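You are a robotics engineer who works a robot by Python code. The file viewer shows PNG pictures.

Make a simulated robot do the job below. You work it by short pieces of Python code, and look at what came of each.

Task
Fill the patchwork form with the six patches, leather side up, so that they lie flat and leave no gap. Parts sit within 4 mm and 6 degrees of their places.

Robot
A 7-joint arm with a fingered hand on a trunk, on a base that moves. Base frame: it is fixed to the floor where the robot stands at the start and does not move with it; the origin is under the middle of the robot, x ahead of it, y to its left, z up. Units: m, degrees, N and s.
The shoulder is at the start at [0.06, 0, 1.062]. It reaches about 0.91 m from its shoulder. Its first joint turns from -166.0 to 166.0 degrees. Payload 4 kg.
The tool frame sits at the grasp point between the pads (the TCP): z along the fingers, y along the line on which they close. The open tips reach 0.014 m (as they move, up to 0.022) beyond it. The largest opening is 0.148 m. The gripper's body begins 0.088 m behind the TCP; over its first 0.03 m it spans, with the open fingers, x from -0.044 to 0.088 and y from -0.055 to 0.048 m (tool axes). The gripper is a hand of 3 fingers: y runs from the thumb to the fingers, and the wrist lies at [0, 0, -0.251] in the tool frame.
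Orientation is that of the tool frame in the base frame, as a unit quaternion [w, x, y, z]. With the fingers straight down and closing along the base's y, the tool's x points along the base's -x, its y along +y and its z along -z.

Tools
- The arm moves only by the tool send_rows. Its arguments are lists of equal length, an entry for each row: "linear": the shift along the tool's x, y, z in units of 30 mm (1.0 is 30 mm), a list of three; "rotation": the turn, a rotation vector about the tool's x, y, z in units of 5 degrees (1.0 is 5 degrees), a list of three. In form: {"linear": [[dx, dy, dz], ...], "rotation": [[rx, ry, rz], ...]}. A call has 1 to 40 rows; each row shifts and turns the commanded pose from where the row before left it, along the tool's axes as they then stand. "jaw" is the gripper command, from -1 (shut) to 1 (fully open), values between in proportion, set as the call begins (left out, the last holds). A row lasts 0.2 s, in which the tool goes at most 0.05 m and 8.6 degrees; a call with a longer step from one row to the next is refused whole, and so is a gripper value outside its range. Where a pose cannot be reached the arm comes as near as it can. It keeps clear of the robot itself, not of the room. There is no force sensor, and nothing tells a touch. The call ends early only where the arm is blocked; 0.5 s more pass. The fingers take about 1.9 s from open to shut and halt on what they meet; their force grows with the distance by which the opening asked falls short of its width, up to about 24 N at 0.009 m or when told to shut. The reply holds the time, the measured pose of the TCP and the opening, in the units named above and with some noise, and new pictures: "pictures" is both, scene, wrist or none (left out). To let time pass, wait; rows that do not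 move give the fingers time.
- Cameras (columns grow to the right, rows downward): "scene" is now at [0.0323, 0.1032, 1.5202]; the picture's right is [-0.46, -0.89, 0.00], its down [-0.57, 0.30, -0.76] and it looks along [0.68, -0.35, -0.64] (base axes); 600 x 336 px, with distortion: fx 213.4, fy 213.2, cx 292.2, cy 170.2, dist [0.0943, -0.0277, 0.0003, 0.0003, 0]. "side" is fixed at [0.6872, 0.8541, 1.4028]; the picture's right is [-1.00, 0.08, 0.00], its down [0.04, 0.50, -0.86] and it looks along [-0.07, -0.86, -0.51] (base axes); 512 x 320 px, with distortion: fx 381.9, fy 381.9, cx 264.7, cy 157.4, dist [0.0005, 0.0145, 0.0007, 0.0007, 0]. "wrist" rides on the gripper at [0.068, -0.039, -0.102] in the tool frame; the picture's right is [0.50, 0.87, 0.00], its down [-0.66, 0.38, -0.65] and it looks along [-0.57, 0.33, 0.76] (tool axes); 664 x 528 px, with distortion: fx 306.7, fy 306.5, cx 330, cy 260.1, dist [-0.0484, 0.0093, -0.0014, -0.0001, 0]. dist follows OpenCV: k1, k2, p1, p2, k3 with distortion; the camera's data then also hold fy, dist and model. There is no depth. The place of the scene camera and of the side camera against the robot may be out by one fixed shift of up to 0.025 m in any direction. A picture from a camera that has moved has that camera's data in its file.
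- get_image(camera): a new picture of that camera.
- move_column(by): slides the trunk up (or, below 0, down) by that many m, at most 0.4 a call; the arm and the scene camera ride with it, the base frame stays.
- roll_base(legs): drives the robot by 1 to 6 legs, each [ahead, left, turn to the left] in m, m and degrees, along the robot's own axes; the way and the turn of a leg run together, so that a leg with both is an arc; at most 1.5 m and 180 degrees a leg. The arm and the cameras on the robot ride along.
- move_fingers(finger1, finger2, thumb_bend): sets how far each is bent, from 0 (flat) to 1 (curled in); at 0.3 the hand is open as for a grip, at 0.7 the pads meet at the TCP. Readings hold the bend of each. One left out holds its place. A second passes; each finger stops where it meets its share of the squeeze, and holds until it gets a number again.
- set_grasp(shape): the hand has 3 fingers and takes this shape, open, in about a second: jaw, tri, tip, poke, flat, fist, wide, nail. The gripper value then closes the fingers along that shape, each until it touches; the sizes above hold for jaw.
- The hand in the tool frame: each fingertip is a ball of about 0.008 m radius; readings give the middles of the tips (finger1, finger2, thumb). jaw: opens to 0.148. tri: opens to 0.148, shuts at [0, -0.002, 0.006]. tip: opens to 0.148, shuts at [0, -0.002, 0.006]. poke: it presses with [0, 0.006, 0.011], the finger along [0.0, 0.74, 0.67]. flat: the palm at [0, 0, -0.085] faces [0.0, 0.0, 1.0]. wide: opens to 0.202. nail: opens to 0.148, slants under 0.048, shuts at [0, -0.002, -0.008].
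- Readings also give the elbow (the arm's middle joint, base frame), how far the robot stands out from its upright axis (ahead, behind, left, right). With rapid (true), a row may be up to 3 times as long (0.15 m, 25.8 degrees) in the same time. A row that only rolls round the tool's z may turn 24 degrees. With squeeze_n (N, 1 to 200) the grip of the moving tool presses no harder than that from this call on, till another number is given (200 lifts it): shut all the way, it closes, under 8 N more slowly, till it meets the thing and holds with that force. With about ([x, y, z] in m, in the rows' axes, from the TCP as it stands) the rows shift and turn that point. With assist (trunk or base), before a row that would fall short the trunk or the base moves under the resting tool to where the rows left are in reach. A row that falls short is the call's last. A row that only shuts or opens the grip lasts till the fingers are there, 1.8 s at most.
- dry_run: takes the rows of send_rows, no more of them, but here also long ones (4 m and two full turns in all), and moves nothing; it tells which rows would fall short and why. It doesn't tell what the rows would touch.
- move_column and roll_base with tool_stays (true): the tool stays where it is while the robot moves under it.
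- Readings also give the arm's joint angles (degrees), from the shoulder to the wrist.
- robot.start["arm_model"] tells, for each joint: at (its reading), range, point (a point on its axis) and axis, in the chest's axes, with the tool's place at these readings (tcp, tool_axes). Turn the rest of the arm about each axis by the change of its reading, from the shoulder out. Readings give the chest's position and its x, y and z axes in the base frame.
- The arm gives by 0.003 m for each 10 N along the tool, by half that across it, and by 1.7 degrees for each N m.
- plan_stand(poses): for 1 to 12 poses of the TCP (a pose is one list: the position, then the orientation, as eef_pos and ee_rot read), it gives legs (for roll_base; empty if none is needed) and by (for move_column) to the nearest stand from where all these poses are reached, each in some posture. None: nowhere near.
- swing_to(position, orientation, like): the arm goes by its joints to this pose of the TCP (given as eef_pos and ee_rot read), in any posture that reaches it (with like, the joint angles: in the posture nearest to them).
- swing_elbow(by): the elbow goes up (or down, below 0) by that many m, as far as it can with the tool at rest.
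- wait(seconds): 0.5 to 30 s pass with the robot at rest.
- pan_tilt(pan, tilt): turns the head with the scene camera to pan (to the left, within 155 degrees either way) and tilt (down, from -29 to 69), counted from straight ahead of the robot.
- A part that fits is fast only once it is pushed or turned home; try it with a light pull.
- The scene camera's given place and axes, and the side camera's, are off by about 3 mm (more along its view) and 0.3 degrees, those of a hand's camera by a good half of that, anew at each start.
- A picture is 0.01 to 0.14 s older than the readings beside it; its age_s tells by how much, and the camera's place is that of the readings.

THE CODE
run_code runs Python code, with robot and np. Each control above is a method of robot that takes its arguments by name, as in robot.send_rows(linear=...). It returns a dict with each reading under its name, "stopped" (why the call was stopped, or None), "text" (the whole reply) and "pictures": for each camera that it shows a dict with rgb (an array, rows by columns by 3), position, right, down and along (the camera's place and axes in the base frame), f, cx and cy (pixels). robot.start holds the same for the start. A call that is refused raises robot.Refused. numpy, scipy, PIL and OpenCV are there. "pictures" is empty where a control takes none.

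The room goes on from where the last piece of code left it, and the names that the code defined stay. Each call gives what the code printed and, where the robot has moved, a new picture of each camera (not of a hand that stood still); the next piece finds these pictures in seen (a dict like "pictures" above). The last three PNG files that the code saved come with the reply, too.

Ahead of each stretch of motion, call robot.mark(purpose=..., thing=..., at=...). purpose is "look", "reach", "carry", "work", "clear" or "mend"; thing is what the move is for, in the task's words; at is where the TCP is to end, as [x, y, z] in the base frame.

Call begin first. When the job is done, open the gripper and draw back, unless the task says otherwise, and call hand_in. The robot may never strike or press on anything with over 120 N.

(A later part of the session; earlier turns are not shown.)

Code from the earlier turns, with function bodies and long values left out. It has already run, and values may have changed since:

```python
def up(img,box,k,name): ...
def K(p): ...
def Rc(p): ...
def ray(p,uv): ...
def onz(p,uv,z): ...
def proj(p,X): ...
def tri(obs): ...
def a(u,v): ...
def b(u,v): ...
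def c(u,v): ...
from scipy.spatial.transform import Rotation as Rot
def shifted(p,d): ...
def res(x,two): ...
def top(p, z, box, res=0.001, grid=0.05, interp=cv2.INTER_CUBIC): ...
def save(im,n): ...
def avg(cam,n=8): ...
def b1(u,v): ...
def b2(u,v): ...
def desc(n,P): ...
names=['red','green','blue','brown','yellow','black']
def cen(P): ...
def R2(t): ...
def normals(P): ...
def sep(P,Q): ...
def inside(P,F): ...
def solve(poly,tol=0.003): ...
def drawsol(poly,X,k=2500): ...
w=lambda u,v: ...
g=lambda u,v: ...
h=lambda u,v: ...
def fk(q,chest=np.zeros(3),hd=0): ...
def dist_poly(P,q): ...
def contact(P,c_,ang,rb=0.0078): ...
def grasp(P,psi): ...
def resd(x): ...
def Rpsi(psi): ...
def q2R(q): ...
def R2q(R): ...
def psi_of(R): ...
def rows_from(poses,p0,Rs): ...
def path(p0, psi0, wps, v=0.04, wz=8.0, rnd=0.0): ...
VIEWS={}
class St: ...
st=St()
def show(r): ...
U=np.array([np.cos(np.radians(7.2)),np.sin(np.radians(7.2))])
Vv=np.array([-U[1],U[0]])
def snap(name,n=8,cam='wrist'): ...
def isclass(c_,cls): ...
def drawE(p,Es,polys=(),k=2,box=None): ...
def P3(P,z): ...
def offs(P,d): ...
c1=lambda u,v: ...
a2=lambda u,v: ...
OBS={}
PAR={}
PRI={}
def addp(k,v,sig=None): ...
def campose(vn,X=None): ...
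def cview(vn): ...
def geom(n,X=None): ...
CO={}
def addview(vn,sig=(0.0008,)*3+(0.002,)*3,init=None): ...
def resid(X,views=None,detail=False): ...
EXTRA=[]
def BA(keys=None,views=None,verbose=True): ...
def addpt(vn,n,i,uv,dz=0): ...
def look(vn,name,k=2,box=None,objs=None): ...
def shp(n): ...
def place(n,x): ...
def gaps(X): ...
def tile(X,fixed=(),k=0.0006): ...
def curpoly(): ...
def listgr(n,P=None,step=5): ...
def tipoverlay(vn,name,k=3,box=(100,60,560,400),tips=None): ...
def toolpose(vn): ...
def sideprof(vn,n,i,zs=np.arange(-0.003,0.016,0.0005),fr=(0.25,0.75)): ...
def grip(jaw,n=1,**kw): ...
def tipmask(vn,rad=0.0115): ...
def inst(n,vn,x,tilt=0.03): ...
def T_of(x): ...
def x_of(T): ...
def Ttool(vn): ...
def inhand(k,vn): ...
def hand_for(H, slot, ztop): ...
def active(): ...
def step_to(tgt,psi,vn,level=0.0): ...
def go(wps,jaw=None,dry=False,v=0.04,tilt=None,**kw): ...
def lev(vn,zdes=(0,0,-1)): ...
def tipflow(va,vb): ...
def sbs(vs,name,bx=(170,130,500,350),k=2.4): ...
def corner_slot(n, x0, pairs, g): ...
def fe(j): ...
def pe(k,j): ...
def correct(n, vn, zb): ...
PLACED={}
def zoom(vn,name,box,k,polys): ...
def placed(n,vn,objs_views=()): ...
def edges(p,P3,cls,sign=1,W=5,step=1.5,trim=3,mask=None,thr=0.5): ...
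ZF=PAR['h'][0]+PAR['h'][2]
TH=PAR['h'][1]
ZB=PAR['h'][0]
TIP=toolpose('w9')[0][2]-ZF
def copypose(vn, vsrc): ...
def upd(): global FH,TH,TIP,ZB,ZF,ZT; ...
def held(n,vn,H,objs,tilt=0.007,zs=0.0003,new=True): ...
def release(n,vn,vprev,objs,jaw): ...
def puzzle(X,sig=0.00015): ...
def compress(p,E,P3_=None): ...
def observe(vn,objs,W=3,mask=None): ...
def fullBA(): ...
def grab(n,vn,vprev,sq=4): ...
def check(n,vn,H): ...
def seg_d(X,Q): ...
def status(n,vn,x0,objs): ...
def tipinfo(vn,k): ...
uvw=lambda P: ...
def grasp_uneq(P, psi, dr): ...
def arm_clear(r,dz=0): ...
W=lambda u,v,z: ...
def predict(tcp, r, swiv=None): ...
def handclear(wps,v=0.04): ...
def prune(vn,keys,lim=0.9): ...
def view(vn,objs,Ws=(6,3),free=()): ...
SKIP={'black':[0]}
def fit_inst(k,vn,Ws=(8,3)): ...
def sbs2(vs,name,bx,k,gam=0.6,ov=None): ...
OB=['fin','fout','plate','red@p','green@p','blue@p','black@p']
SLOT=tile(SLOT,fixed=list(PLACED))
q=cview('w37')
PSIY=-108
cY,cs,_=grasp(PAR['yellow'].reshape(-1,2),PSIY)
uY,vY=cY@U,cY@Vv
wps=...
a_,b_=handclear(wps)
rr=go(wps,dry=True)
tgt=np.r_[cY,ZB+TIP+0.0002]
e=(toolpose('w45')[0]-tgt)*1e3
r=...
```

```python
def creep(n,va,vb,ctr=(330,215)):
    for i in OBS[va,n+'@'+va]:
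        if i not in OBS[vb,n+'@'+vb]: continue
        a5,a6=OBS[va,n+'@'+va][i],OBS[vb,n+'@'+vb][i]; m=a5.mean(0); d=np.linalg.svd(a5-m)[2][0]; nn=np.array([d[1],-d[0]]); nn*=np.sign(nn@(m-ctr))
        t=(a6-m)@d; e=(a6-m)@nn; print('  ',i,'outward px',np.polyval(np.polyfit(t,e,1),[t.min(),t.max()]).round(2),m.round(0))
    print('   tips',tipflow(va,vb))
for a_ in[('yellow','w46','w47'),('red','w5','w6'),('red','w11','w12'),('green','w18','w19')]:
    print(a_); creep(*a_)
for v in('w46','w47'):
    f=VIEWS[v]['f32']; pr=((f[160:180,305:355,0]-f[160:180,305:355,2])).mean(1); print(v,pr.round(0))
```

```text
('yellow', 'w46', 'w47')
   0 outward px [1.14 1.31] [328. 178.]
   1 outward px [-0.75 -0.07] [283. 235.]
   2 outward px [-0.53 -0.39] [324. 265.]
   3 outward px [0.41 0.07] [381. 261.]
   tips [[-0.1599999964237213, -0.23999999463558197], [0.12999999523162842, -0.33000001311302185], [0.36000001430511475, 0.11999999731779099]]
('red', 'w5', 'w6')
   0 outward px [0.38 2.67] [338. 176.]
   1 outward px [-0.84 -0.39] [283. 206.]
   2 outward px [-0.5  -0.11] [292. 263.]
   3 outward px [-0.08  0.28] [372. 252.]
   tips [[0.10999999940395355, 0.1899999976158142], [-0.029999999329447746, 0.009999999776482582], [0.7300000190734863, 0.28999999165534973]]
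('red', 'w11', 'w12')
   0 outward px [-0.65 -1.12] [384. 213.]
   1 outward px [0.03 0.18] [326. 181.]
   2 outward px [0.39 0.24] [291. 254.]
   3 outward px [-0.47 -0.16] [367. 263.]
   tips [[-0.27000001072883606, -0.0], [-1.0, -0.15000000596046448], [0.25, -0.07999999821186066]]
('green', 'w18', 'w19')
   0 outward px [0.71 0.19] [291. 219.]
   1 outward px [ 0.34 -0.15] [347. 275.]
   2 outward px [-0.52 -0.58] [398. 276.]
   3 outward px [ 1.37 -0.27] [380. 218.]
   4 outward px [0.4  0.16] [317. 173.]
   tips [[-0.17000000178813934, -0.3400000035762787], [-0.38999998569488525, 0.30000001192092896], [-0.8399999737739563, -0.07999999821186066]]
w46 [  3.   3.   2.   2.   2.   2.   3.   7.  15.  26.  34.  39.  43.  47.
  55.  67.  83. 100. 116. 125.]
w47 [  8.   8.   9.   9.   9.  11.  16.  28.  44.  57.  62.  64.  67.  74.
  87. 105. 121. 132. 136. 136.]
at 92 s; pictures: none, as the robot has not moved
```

```python
SKIP['yellow']=[]
NOMY=SLOT['yellow'].copy()
SLOT['yellow']=NOMY+np.r_[-0.0011*U,0]
hand_for.near=-204
Hy=inhand('yellow@w47','w47')
pp,ps=hand_for(Hy,SLOT['yellow'],ZF+TH+0.015); print(pp,ps)
wps=[(W(0.878,0.09,0.915),st.psi),(W(0.83,-0.02,0.918),st.psi-14),(W(0.72,-0.09,0.914),-160),(pp+[0.02,0,0.014],ps+6),(pp,ps,0.025)]
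a_,b_=handclear(wps,0.045); rr=go(wps,dry=True,v=0.045)
if 'every row is in reach' in rr['text'] and a_>0.03 and b_>0.012:
    r=go(wps,v=0.045,squeeze_n=2)
    H48=held('yellow','w48',Hy,OB,zs=0.0005,tilt=0.01); creep('yellow','w47','w48'); look('w48','a.png',2)
```

```text
in hand: xy mm [-1.29  1.81] yaw 109.03 top below TCP mm 7.14 tilt deg [ 0.46 -0.49]
[ 0.59982414 -0.03870794  0.89352751] -203.90371557025784
poster [0.05  0.061 0.066 0.071 0.087 0.087 0.089 0.094 0.103 0.109 0.114 0.119
 0.126 0.135 0.142 0.145 0.146] 
wall [0.022 0.028 0.039 0.054 0.07  0.088 0.109 0.131 0.154 0.168 0.182 0.198
 0.216 0.236 0.256 0.27  0.274] 
forearm [0.056 0.059 0.058 0.063 0.078 0.093 0.105 0.119 0.135 0.151 0.165 0.178
 0.191 0.205 0.216 0.22  0.221]
17 every row is in reach
fingertips at the last pose, as now bent (base frame): [[0.617, -0.059, 0.886], [0.573, -0.04, 0.886], [0.612, -0.011, 0.886]]
t 95.7 stop None pos [0.5996, -0.0363, 0.8925] psi 155.99 z [-0.0074  0.0036 -1.    ] gap 0.043 bend [0.59, 0.59, 0.58] 
  q [21.6, 37.2, -23.1, 114.5, 25.1, 33.7, 59.4] base [0.1958, 0.1829, 7.2] chest [0.1919, 0.185, 1.1488] elbow [0.4745, 0.122, 1.3953]
  rows 17 tips [[0.0244, 0.0132, 0.0064], [-0.0242, 0.014, 0.0043], [0.0006, -0.0281, 0.0063]]
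  dropped ('w48', 'fin', 0) 2.9
  dropped ('w48', 'black@p', 0) 1.3
  dropped ('w48', 'black@p', 3) 1.3
  dropped ('w48', 'fin', 4) 1.3
w48 tool [ 0.5994 -0.0376  0.8928] psi 156.00 z [-0.009   0.0037 -1.    ] rms 0.35 sd [0.12 0.23 0.12]
yellow@w48 {0: 33, 1: 17, 2: 49, 3: 41} res [(0, 0.8), (0, 1.0), (1, 0.1), (1, -0.3), (2, 0.1), (2, 0.0), (3, -0.2), (3, 0.1)]
  in hand: xy mm [-1.86  1.57] yaw 110.65 top below TCP mm 7.11 tilt deg [ 1.  -1.1]
ERR mm [0.09 1.08] deg 1.53 bottom above floor mm 14.2 tips above floor 15.6 tilt [-0.25  1.92]
  gaps to frame [52.4 36.5 50.1 21.   2.2] {'red': 21.9, 'green': 2.9, 'blue': 2.1, 'black': 0.1}
   0 outward px [2.66 1.49] [329. 176.]
   1 outward px [-0.32 -0.35] [284. 235.]
   2 outward px [-0.  -1.8] [330. 267.]
   3 outward px [2.61 0.48] [380. 253.]
   tips [[1.399999976158142, -0.6299999952316284], [0.6299999952316284, 1.3700000047683716], [-1.1299999952316284, 0.14000000059604645]]
at 96 s; pictures: scene, wrist, side, a.png
```

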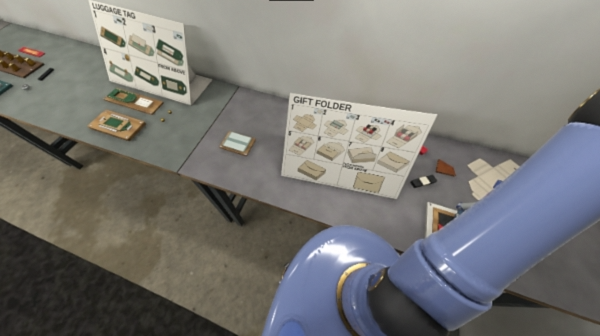

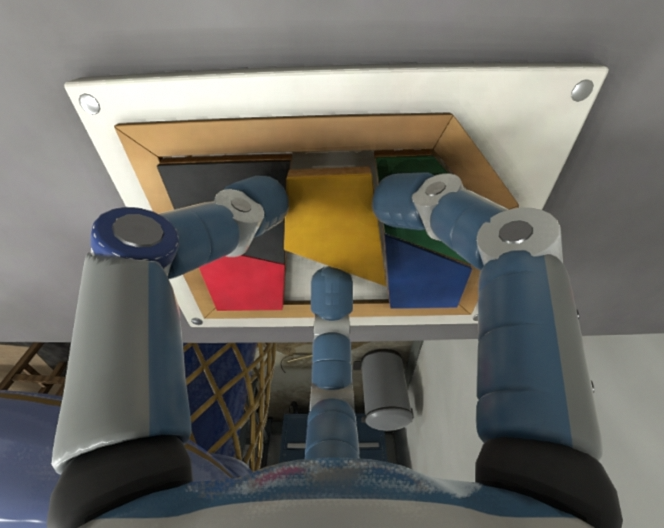

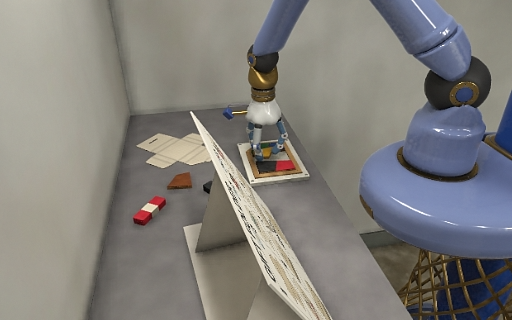

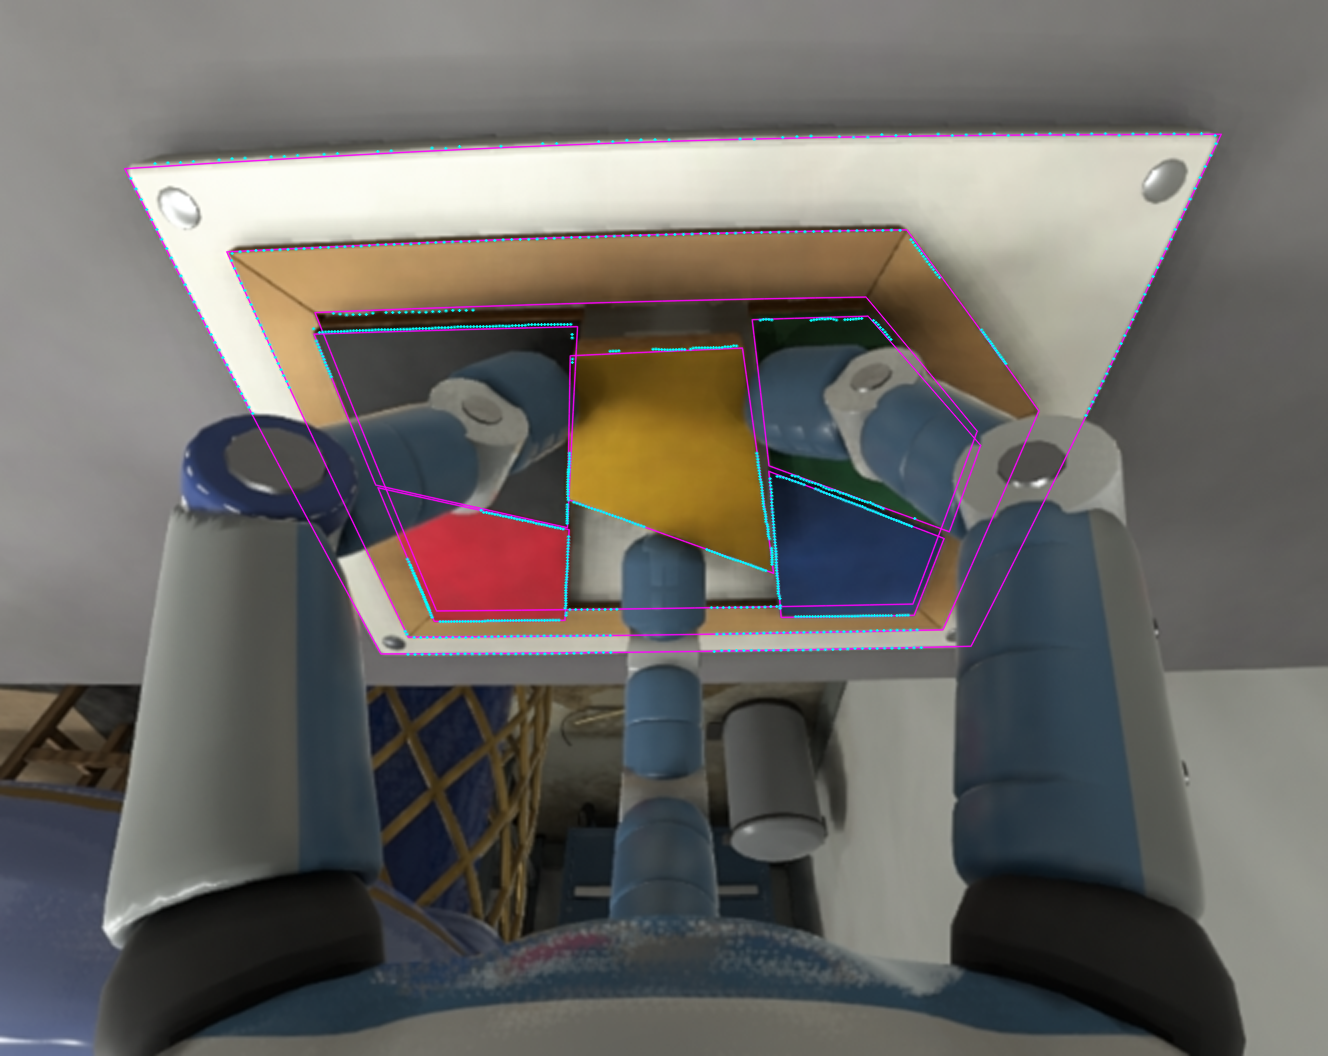

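```python
def zoom2(vn,name,bx,k,polys,gam=0.55,both=True):
    q=dict(cview(vn)); q['rgb']=(255*(q['f32']/255)**gam).clip(0,255).astype(np.uint8)
    ims=[drawE(q,[],polys,k,bx)]
    if both: ims=[drawE(q,[],[],k,bx)]+ims
    save(np.hstack(ims),name)
def body(k):
    Q=geom(k); return [(Q,(0,255,255)),(Q-T_of(PAR[k])[:3,2]*TH,(0,255,0))]
def others(): return [(geom(m),(255,0,255)) for m in list(PLACED.values())+['fin']]
zoom2('w48','a.png',(265,135,405,315),5,body('yellow@w48')+others())
```

```text
at 96 s; pictures: a.png
```

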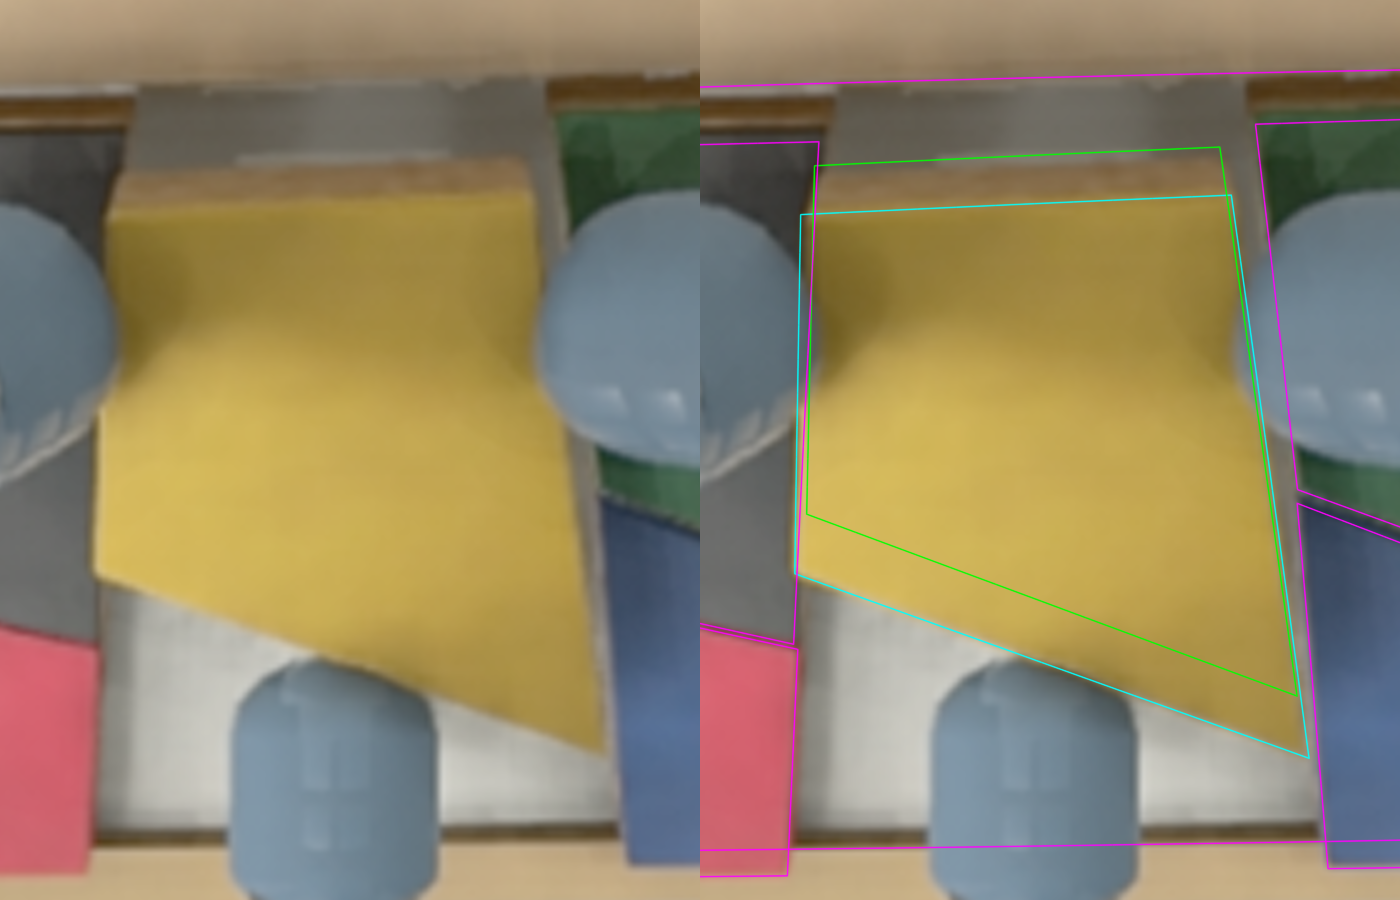

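```python
def manual_fit(k,vn,pts,bx,kz,skip=(),zs=0.0005):
    # pts: (vertex, depth below the top, zoomed pixel)
    q=cview(vn); CO[vn,k]=[x for x in compress(q,OBS[vn,k],geom(k)) if x[0] not in skip]
    def ex(X):
        Q=geom(k,X); n_=T_of(X[k])[:3,2] if len(X[k])==6 else np.array([0,0,1.])
        return np.concatenate([(proj(q,Q[i]-n_*d)[0]-(np.array(bx[:2])+(np.array(uv)+.5)/kz-.5))/0.35 for i,d,uv in pts])
    EXTRA[:]=[ex]; BA([k],[vn],verbose=False); print(k,'point res px',(ex(PAR)*0.35).round(1)); EXTRA.clear()
    if len(PAR[k])==6: CO[vn,k]=[]
def report(n,vn):
    k=n+'@'+vn; H2=inhand(k,vn); x=PAR[k]; Q=geom(k); B_=Q-T_of(x)[:3,2]*TH
    print('ERR mm',((x[:2]-SLOT[n][:2])*1e3).round(2),'deg',((np.degrees(x[2]-SLOT[n][2])+180)%360-180).round(2),'underside corners',((B_[:,2]-ZF)*1e3).round(1),'tips above floor %.1f'%((toolpose(vn)[0][2]-TIP-ZF)*1e3))
    print('  underside to frame',(inside(B_[:,:2],PAR['fin'].reshape(-1,2))*1e3).round(1),{m:round(float(sep(B_[:,:2],geom(q)[:,:2]))*1e3,1) for m,q in PLACED.items()}); return H2
bx=(265,135,405,315)
manual_fit('yellow@w48','w48',[(0,TH,(524,157)),(1,TH,(121,172)),(1,0.002,(107,217)),(0,0.002,(533,191))],bx,5,skip=[0])
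CO['w48','black@p']=[]
def exb(X):
    q=cview('w48'); Q=geom('black@p',X); return (proj(q,Q[0]-[0,0,0.002])[0]-(np.array(bx[:2])+(np.array([128,130])+.5)/5-.5))/0.35
print('black corner res px',exb(PAR)*0.35)
EXTRA[:]=[exb]; BA(['black@p'],['w43'],verbose=False); EXTRA.clear(); print(exb(PAR)*0.35,PAR['black@p'])
NOMY=corner_slot('yellow',NOMY,[(0,fe(4)),(1,pe('black@p',3)),(3,pe('green@p',0))],[0.0025,0.0017,0.0020]); SLOT['yellow']=NOMY
H48=report('yellow','w48')
P1,ps1=correct('yellow','w48',0.0100)
r=go([(np.r_[P1[:2],st.p[2]-0.002],ps1,0.004),(P1,ps1,0.006)])
H49=held('yellow','w49',H48,OB,zs=0.0003,tilt=0.005)
zoom2('w49','a.png',bx,5,body('yellow@w49')+others())
```

```text
yellow@w48 point res px [-0.2 -0.3 -0.6  0.1  0.1 -0.9 -0.2  0.8]
black corner res px [-1.40052622  0.26369843]
[-0.78541309  0.44872218] [ 0.59520708  0.00832499 -2.29459418]
  slot yellow [ 0.6005 -0.041 ] 265.7 gap err [-0.08  0.13 -0.37  0.22  0.18 -0.34]
  in hand: xy mm [-1.35  2.12] yaw 110.43 top below TCP mm 7.24 tilt deg [ 0.36 -0.08]
ERR mm [-0.8   0.89] deg 0.72 underside corners [13.8 13.8 14.2 14.6] tips above floor 15.6
  underside to frame [52.5 35.6 50.  21.4  3. ] {'red': 21.3, 'green': 2.9, 'blue': 2.2, 'black': 0.2}
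t 97.0 stop None pos [0.6011, -0.0371, 0.8879] psi 155.51 z [-7.0e-04  6.3e-03 -1.0e+00] gap 0.043 bend [0.59, 0.59, 0.58] 
  q [22.5, 37.7, -22.5, 114.4, 26.0, 33.1, 58.8] base [0.1958, 0.1829, 7.2] chest [0.1919, 0.185, 1.1488] elbow [0.4729, 0.118, 1.3944]
  rows 4 tips [[0.0244, 0.0132, 0.0064], [-0.0242, 0.014, 0.0043], [0.0006, -0.0281, 0.0063]]
  dropped ('w49', 'fin', 0) 3.5
  dropped ('w49', 'black@p', 0) 1.3
  dropped ('w49', 'plate', 1) 1.2
  dropped ('w49', 'fin', 4) 1.0
w49 tool [ 0.6003 -0.0386  0.8886] psi 155.56 z [-0.0022  0.0082 -1.    ] rms 0.30 sd [0.12 0.23 0.12]
yellow@w49 {0: 18, 1: 17, 2: 50, 3: 32} res [(0, 1.4), (0, -0.1), (1, 0.2), (1, -0.1), (2, 0.1), (2, 0.0), (3, -0.1), (3, 0.2)]
  in hand: xy mm [-1.67  1.72] yaw 110.40 top below TCP mm 7.04 tilt deg [ 0.49 -0.22]
ERR mm [0.61 0.16] deg 0.25 bottom above floor mm 10.1 tips above floor 11.4 tilt [0.11 0.53]
  gaps to frame [53.4 36.8 49.4 19.7  1.7] {'red': 23.1, 'green': 1.7, 'blue': 1.4, 'black': 1.1}
at 97 s; pictures: scene, wrist, side, a.png
```

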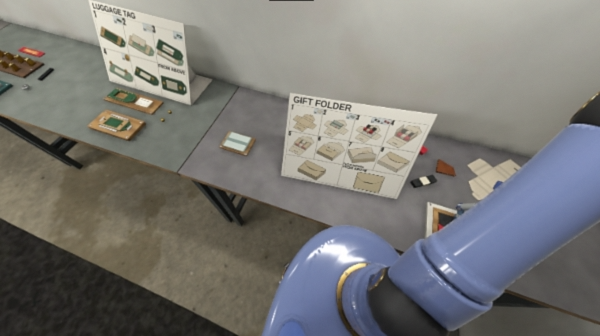

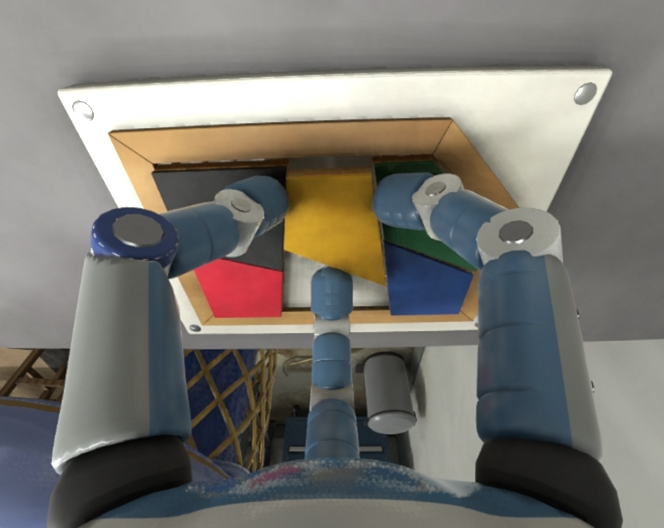

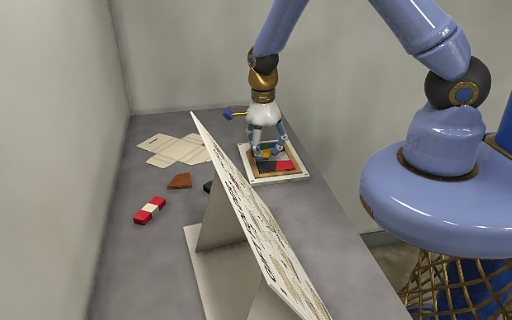

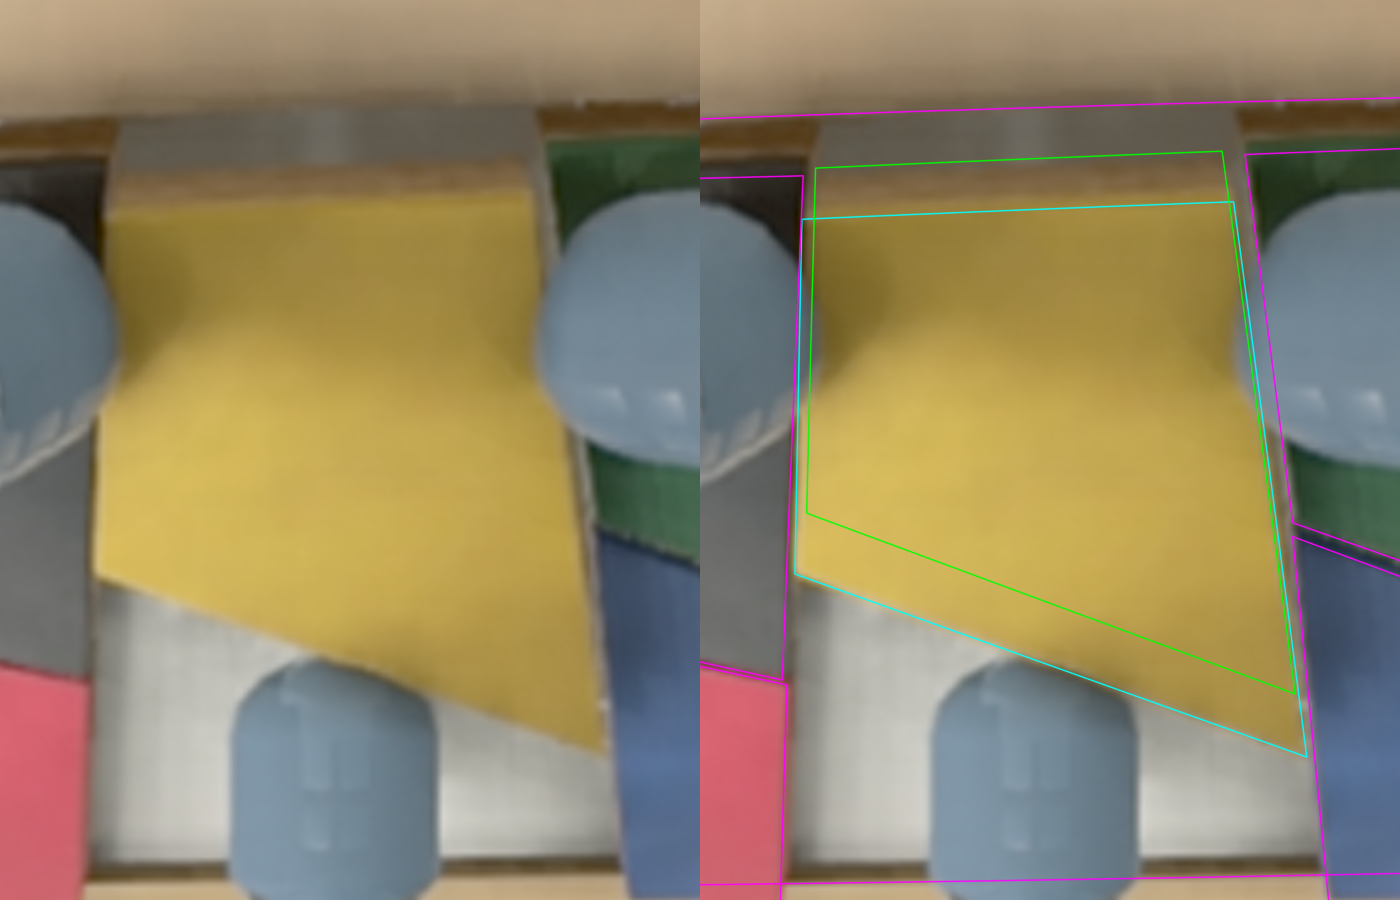

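```python
r=go([(st.p+[-0.0005,0,-0.0017],st.psi)],v=0.01)
view('w50',OB); k=inst('yellow','w50',x_of(Ttool('w50')@H48),0.005); PRI[k][1][3]=0.0003; fit_inst(k,'w50',(4,3))
manual_fit(k,'w50',[(0,TH,(524,157)),(1,TH,(121,172)),(1,0.002,(107,217)),(0,0.002,(533,191))],bx,5,skip=[0]); H50=report('yellow','w50'); creep('yellow','w49','w50')
zoom2('w50','a.png',bx,5,body(k)+others())
```

```text
t 98.0 stop None pos [0.6008, -0.0384, 0.8858] psi 155.63 z [-0.0011  0.0043 -1.    ] gap 0.043 bend [0.59, 0.59, 0.58] 
  q [22.7, 37.9, -22.3, 114.5, 26.2, 32.7, 58.5] base [0.1958, 0.1829, 7.2] chest [0.1918, 0.185, 1.1489] elbow [0.4764, 0.1177, 1.3936]
  rows 3 tips [[0.0251, 0.0128, 0.0052], [-0.0242, 0.014, 0.0043], [0.0006, -0.0281, 0.0063]]
  dropped ('w50', 'fin', 0) 3.7
  dropped ('w50', 'black@p', 0) 1.1
  dropped ('w50', 'fin', 4) 1.0
w50 tool [ 0.5996 -0.0391  0.8863] psi 155.49 z [-0.0015  0.0094 -1.    ] rms 0.24 sd [0.11 0.21 0.12]
yellow@w50 {0: 24, 1: 17, 2: 50, 3: 32} res [(0, 0.1), (0, -0.0), (1, 0.3), (1, -0.1), (2, 0.1), (2, -0.0), (3, -0.0), (3, 0.2)]
yellow@w50 point res px [-0.2 -0.3 -0.7 -0.   0.1 -1.  -0.2  0.8]
  in hand: xy mm [-1.32  2.08] yaw 110.32 top below TCP mm 7.29 tilt deg [0.26 0.01]
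ERR mm [-0.53 -0.44] deg 0.1 underside corners [7.5 7.7 7.8 7.6] tips above floor 9.1
  underside to frame [53.8 35.5 49.1 20.2  3. ] {'red': 22.2, 'green': 1.5, 'blue': 1.3, 'black': 1.7}
   0 outward px [ 0.71 -1.98] [351. 175.]
   1 outward px [0.22 0.21] [284. 237.]
   2 outward px [-0.06 -0.03] [336. 268.]
   3 outward px [ 0.01 -0.11] [381. 250.]
   tips [[-0.029999999329447746, -0.019999999552965164], [-0.11999999731779099, 0.05999999865889549], [-0.11999999731779099, -0.009999999776482582]]
at 98 s; pictures: scene, wrist, side, a.png
```

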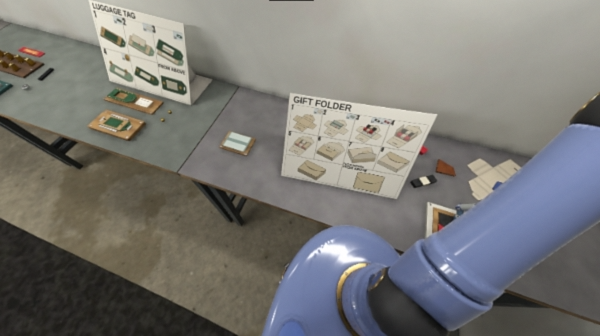

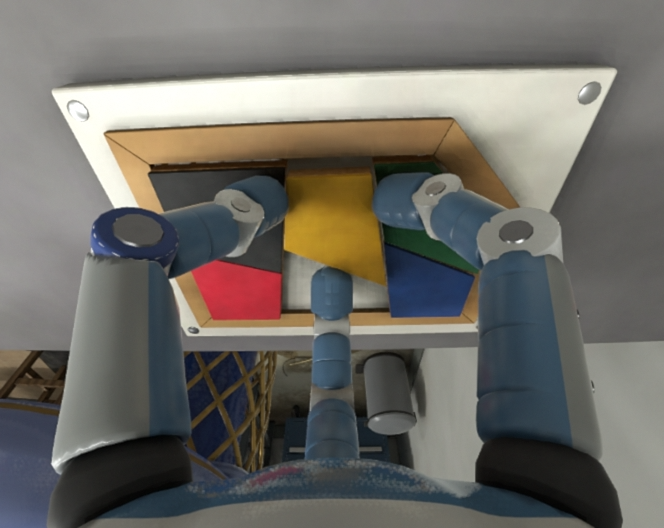

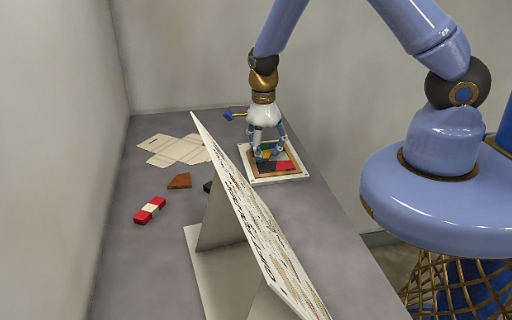

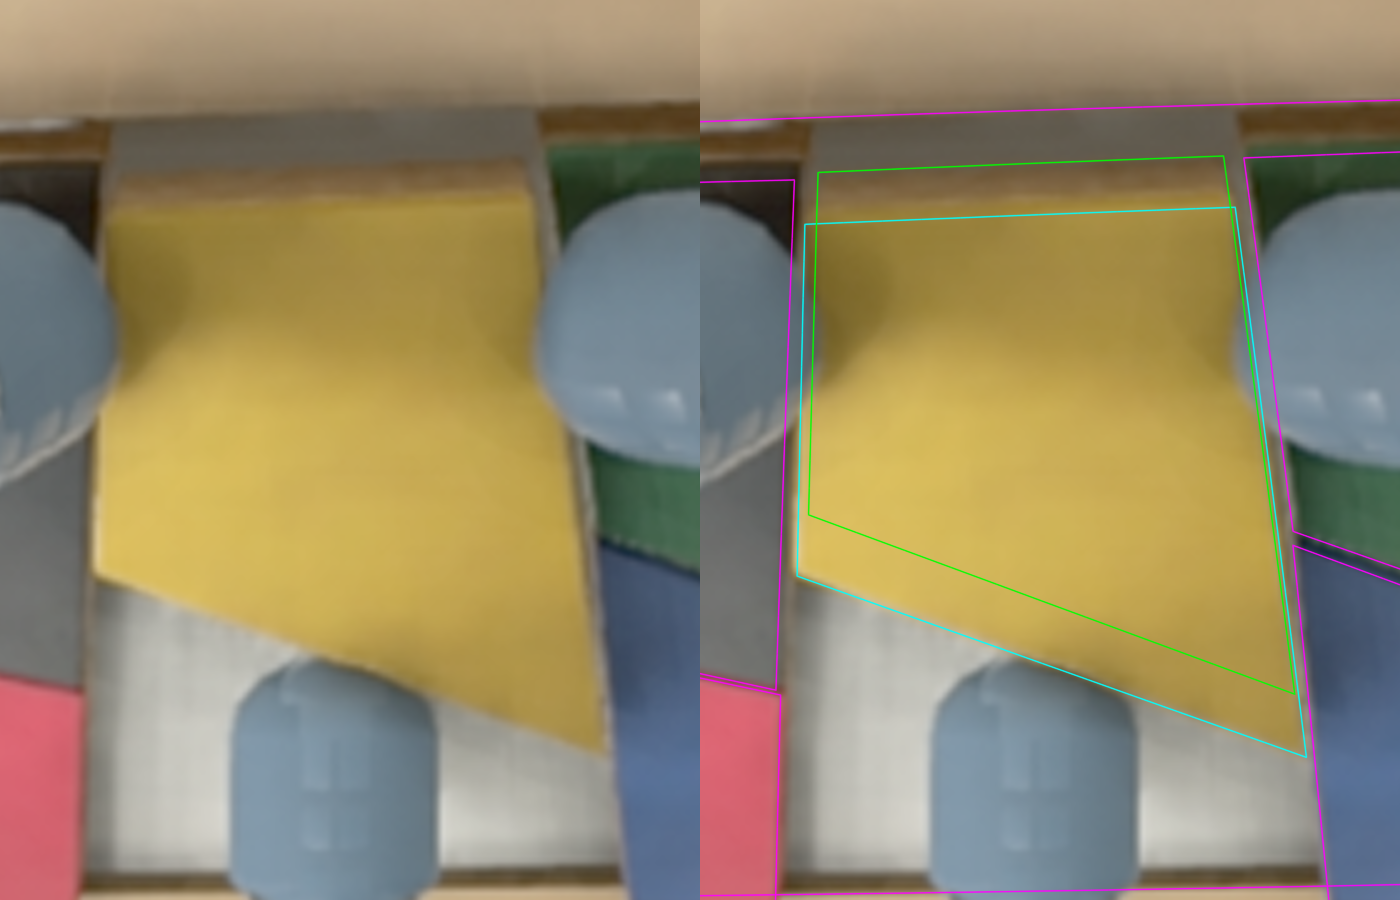

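```python
ok=release('yellow','w51','w50',OB,-0.3)
zoom2('w51','a.png',bx,5,body('yellow@w51')+others())
```

```text
t 99.2 stop None pos [0.6008, -0.0383, 0.8858] psi 155.63 z [-0.0011  0.0043 -1.    ] gap 0.051 bend [0.57, 0.57, 0.56] 
  q [22.7, 37.9, -22.3, 114.5, 26.2, 32.7, 58.5] base [0.1958, 0.1829, 7.2] chest [0.1918, 0.185, 1.1488] elbow [0.4764, 0.1177, 1.3936]
  tips [[0.0291, 0.0157, 0.0055], [-0.0277, 0.017, 0.0069], [0.0008, -0.033, 0.0055]]
  dropped ('w51', 'fin', 0) 3.6
  dropped ('w51', 'fin', 2) 2.6
  dropped ('w51', 'green@p', 4) 2.3
  dropped ('w51', 'fin', 4) 1.0
w51 tool [ 0.5995 -0.0388  0.8863] psi 155.59 z [-0.0012  0.0077 -1.    ] rms 0.29 sd [0.11 0.18 0.12]
yellow@w51 {0: 49, 1: 28, 2: 69, 3: 71} res [(0, 0.1), (0, -0.1), (1, 0.0), (1, -0.0), (2, -0.0), (2, 0.0), (3, -0.0), (3, 0.0)]
landed shift mm [-1.13  1.29] deg 0.84 top above flat mm -0.12 tilt [0.28 0.21]
at 99 s; pictures: scene, wrist, side, a.png
```

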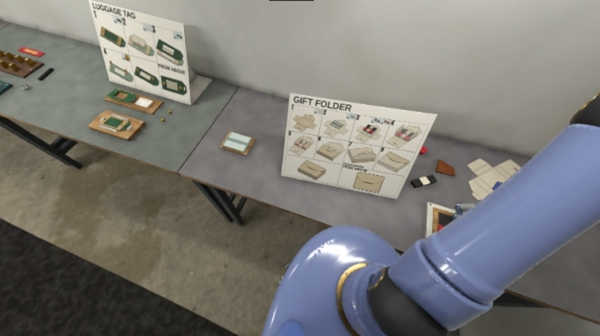

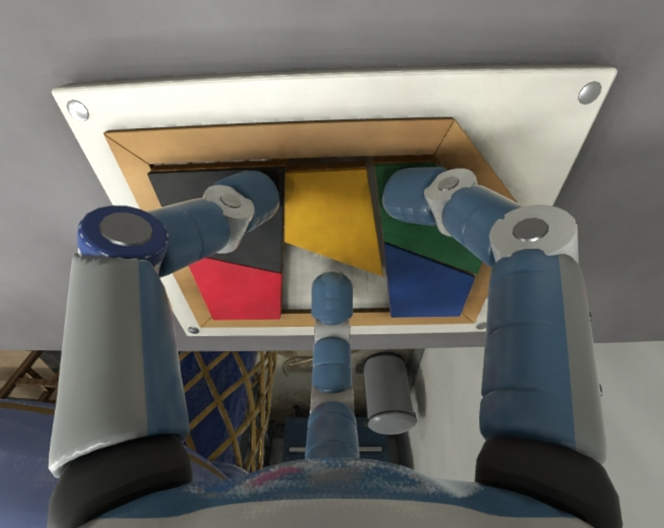

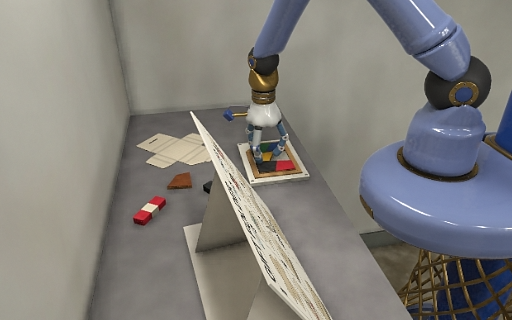

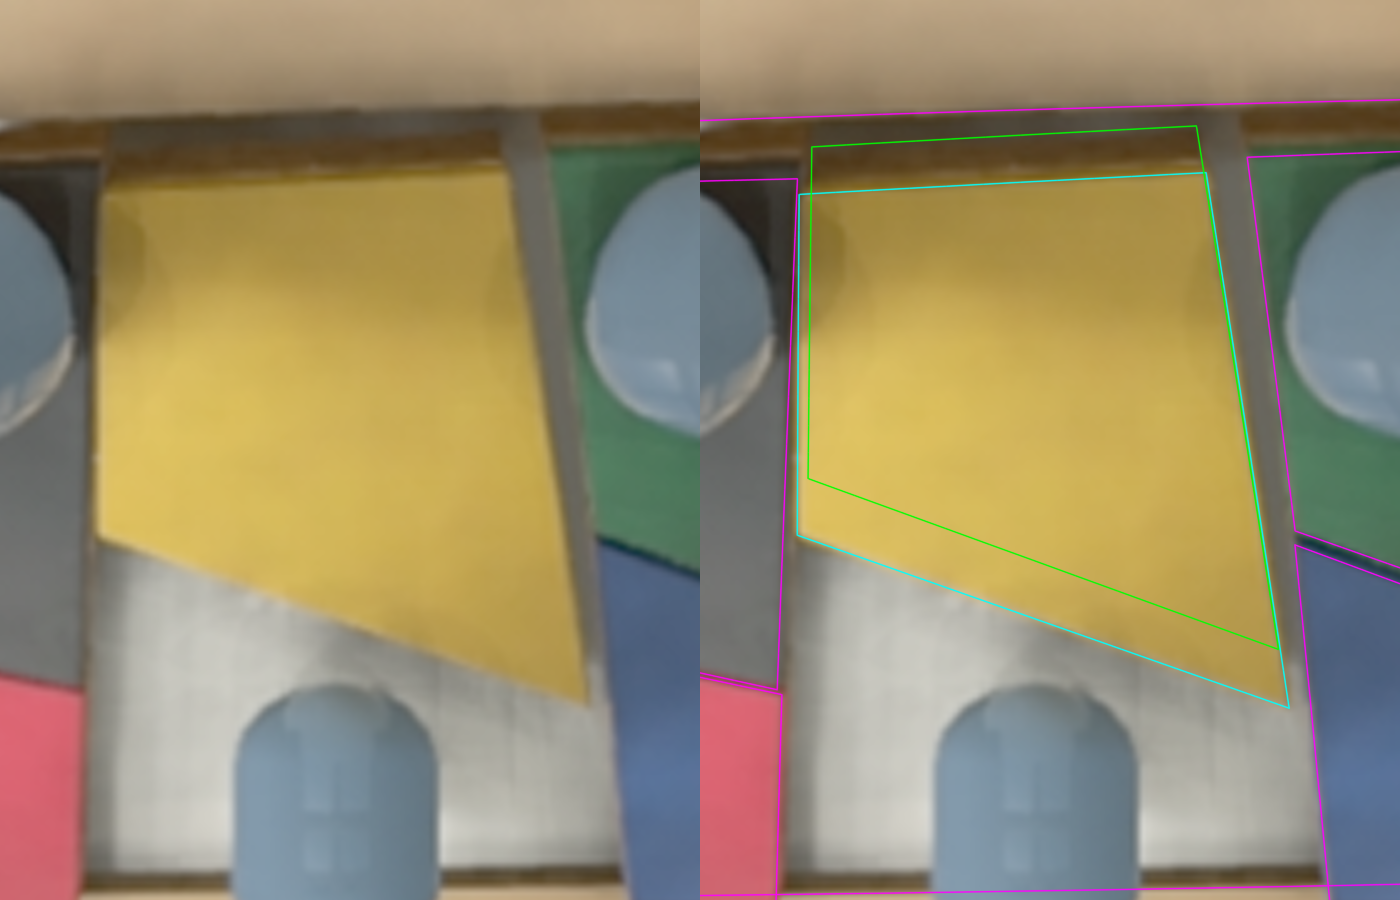

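```python
placed('yellow','w51'); OB=OB+['yellow@p']
tp,Rt=toolpose('w51'); tips=np.array([[0.866*.0328,.5*.0328,TIP],[-.866*.0328,.5*.0328,TIP],[0,-.0328,TIP]]); Tw=tp+tips@Rt.T
M_=(Tw[0]+Tw[2])/2; din=(M_-Tw[1]); din[2]=0; din/=np.linalg.norm(din); ax=np.cross(din,[0,0,1.])
Rr=Rot.from_rotvec(ax*np.radians(9)).as_matrix()
if (Rr@(Tw[1]-M_))[2]>0: ax=-ax; Rr=Rr.T
T2=M_+(Tw-M_)@Rr.T+[0,0,0.0015]; print('tips above floor',((T2[:,2]-ZF)*1e3).round(1),din)
c2=M_+Rr@(Tw[1]+[0,0,0.0075]-M_); d_,i_,cp,cd=dist_poly(geom('yellow@p')[:,:2],c2[:2]); nn=normals(geom('yellow@p')[:,:2])[i_]; print('tip centre to edge',i_,d_,cd,nn@din[:2])
gtop=inside(geom('yellow@p')[:,:2],PAR['fin'].reshape(-1,2))[4]
push=(d_-0.0068)/abs(nn@din[:2])+gtop-0.0004; print('push',push)
def tilted(f,dz,dp):
    Rf=Rot.from_rotvec(ax*np.radians(9)*f).as_matrix(); return st.p+(M_+Rf@(tp-M_)-tp)+[0,0,dz]+din*dp,Rf@st.R
def goposes(ps,**kw):
    lin,rot=rows_from(ps,st.p,st.R); r=robot.send_rows(linear=lin,rotation=rot,**kw); st.p,st.R=ps[-1]
    st.tilt=Rot.from_matrix(st.R@Rpsi(st.psi).T).as_rotvec(); show(r)
    if r['stopped']: print(r['text'])
    return r
ps=[tilted(0.2,0.0012,0),tilted(0.6,0.0015,0),tilted(0.92,0.0015,0.05*push),tilted(1,0.0015,0.25*push),tilted(1,0.0015,0.55*push),tilted(1,0.0015,0.82*push),tilted(1,0.0015,push)]
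robot.mark(purpose="work",thing="yellow patch",at=[float(x) for x in ps[-1][0]])
r=goposes(ps)
def restat(n,vn):
    k=n+'@p'; rest=[o_ for o_ in OB if o_!=k]; view(vn,rest)
    for (v,m_) in list(CO):
        if m_==k: CO[v,m_]=[]
    x0=PAR[k].copy(); PRI[k][0][:]=x0; m=tipmask(vn)
    for W_ in (10,5,3): observe(vn,[k],W_,m); BA([k],[vn],verbose=False)
    Q=geom(k)[:,:2]; print(n,'moved mm',((PAR[k][:2]-x0[:2])*1e3).round(1),np.degrees(PAR[k][2]-x0[2]).round(1),'frame',(inside(Q,PAR['fin'].reshape(-1,2))*1e3).round(1),{m_:round(float(sep(Q,geom(q)[:,:2]))*1e3,1) for m_,q in PLACED.items() if m_!=n},[(l[2],round(float(x),1)) for x,l in zip(*resid(PAR,[vn],True)) if l[1]==k])
restat('yellow','w52'); zoom2('w52','a.png',(265,120,405,300),5,others())
```

```text
rms px 0.27 big [(('w51', 'fout', 3), np.float64(-0.9))]
placed yellow [ 0.59886074 -0.04013113 -1.62851844] gaps to frame [52.5 35.  50.  22.   3.7] {'red@p': np.float64(20.6), 'green@p': np.float64(3.0), 'blue@p': np.float64(2.2), 'black@p': np.float64(0.2)}
tips above floor [10.4  2.9 10.8] [0.99524081 0.097446   0.        ]
tip centre to edge 2 0.010855540022692716 0.024495921518348757 -0.908872045323831
push 0.007736327681024628
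t 101.1 stop None pos [0.6065, -0.0361, 0.8853] psi 155.08 z [ 0.1572  0.0184 -0.9874] gap 0.0527 bend [0.56, 0.56, 0.56] 
  q [33.3, 34.4, -12.4, 120.3, 35.2, 23.0, 46.7] base [0.1958, 0.1829, 7.2] chest [0.1918, 0.185, 1.1488] elbow [0.4487, 0.09, 1.4029]
  dropped ('w52', 'fin', 0) 2.8
w52 tool [ 0.6054 -0.0381  0.8851] psi 155.12 z [ 0.1558  0.017  -0.9876] rms 0.31 sd [0.14 0.19 0.12]
yellow moved mm [ 2.8 -0.5] 1.1 frame [53.5 38.2 48.5 19.6  0.7] {'red': 23.2, 'green': 1.4, 'blue': 0.3, 'black': 0.2} [(0, 0.1), (0, 0.2), (1, -0.1), (1, -0.1), (2, -0.0), (2, 0.0), (3, -0.1), (3, -0.0)]
at 101 s; pictures: scene, wrist, side, a.png
```

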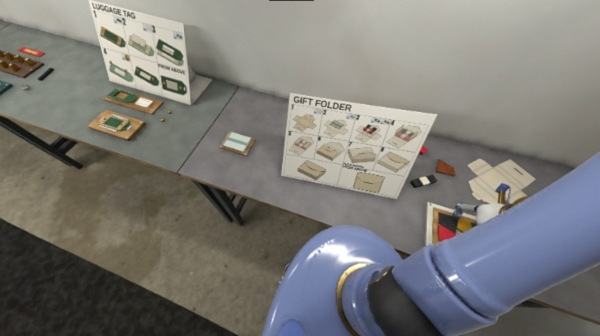

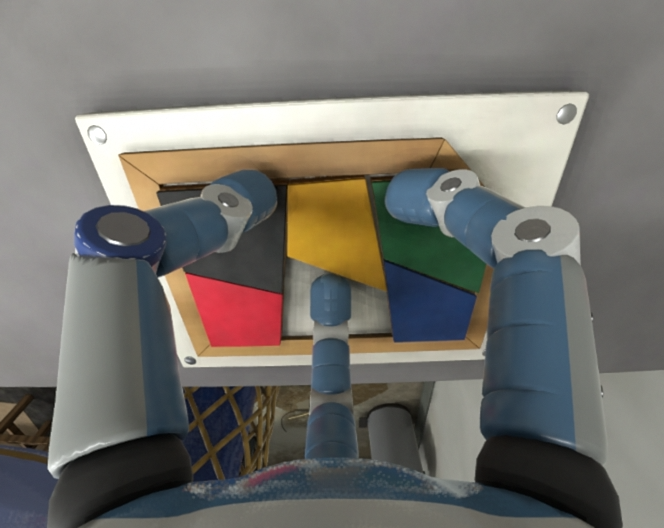

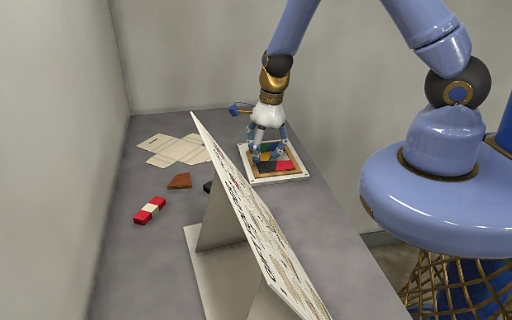

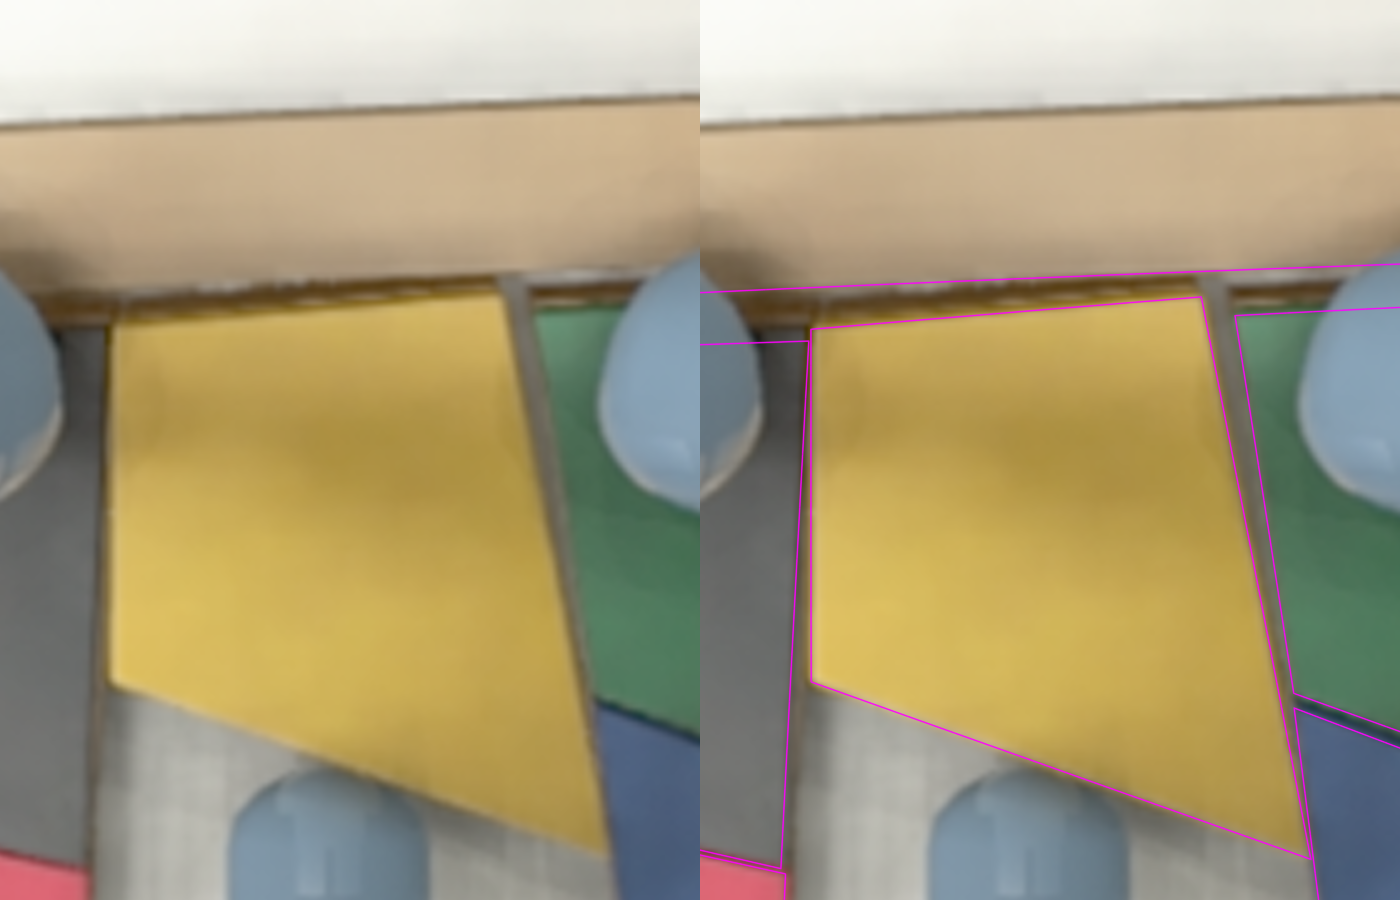

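```python
BA(['v_w52','yellow@p','blue@p','green@p','black@p','red@p'],['w51','w52','w50','w43'],verbose=False)
def offsets():
    for n in PLACED:
        SLOT[n]=PAR[PLACED[n]].copy(); d=place(n,SLOT[n])-place(n,PAR['nom_'+n])
        print(n,'off nominal mm',((SLOT[n][:2]-PAR['nom_'+n][:2])*1e3).round(1),'deg',((np.degrees(SLOT[n][2]-PAR['nom_'+n][2])+180)%360-180).round(1),'worst corner %.1f'%(np.linalg.norm(d,axis=1).max()*1e3))
offsets()
SLOT=tile(SLOT,fixed=list(PLACED)); print({k:round(float(v)*1e3,1) for k,v in gaps(SLOT).items()}); save(drawsol(curpoly(),[SLOT[n] for n in names],5000),'b.png')
```

```text
red off nominal mm [-0.9  0.5] deg -0.2 worst corner 1.1
green off nominal mm [-0.6 -0.8] deg 0.5 worst corner 1.1
blue off nominal mm [-0.9 -0.6] deg -0.3 worst corner 1.2
black off nominal mm [-1.4  0.7] deg -0.7 worst corner 1.9
yellow off nominal mm [0.2 0.3] deg 2.4 worst corner 1.7
{('red', 'f0'): 0.8, ('red', 'f1'): 0.6, ('red', 'brown'): 1.4, ('red', 'black'): 0.5, ('green', 'f2'): 0.5, ('green', 'f3'): 1.4, ('green', 'f4'): 2.2, ('green', 'blue'): 1.3, ('green', 'yellow'): 1.4, ('blue', 'f1'): 0.5, ('blue', 'f2'): 1.0, ('blue', 'brown'): 1.6, ('blue', 'yellow'): 0.3, ('brown', 'f1'): 0.9, ('brown', 'yellow'): 1.1, ('brown', 'black'): 1.8, ('yellow', 'f4'): 0.7, ('yellow', 'black'): 0.3, ('black', 'f0'): 0.5, ('black', 'f4'): 2.5}
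at 101 s; pictures: b.png
```

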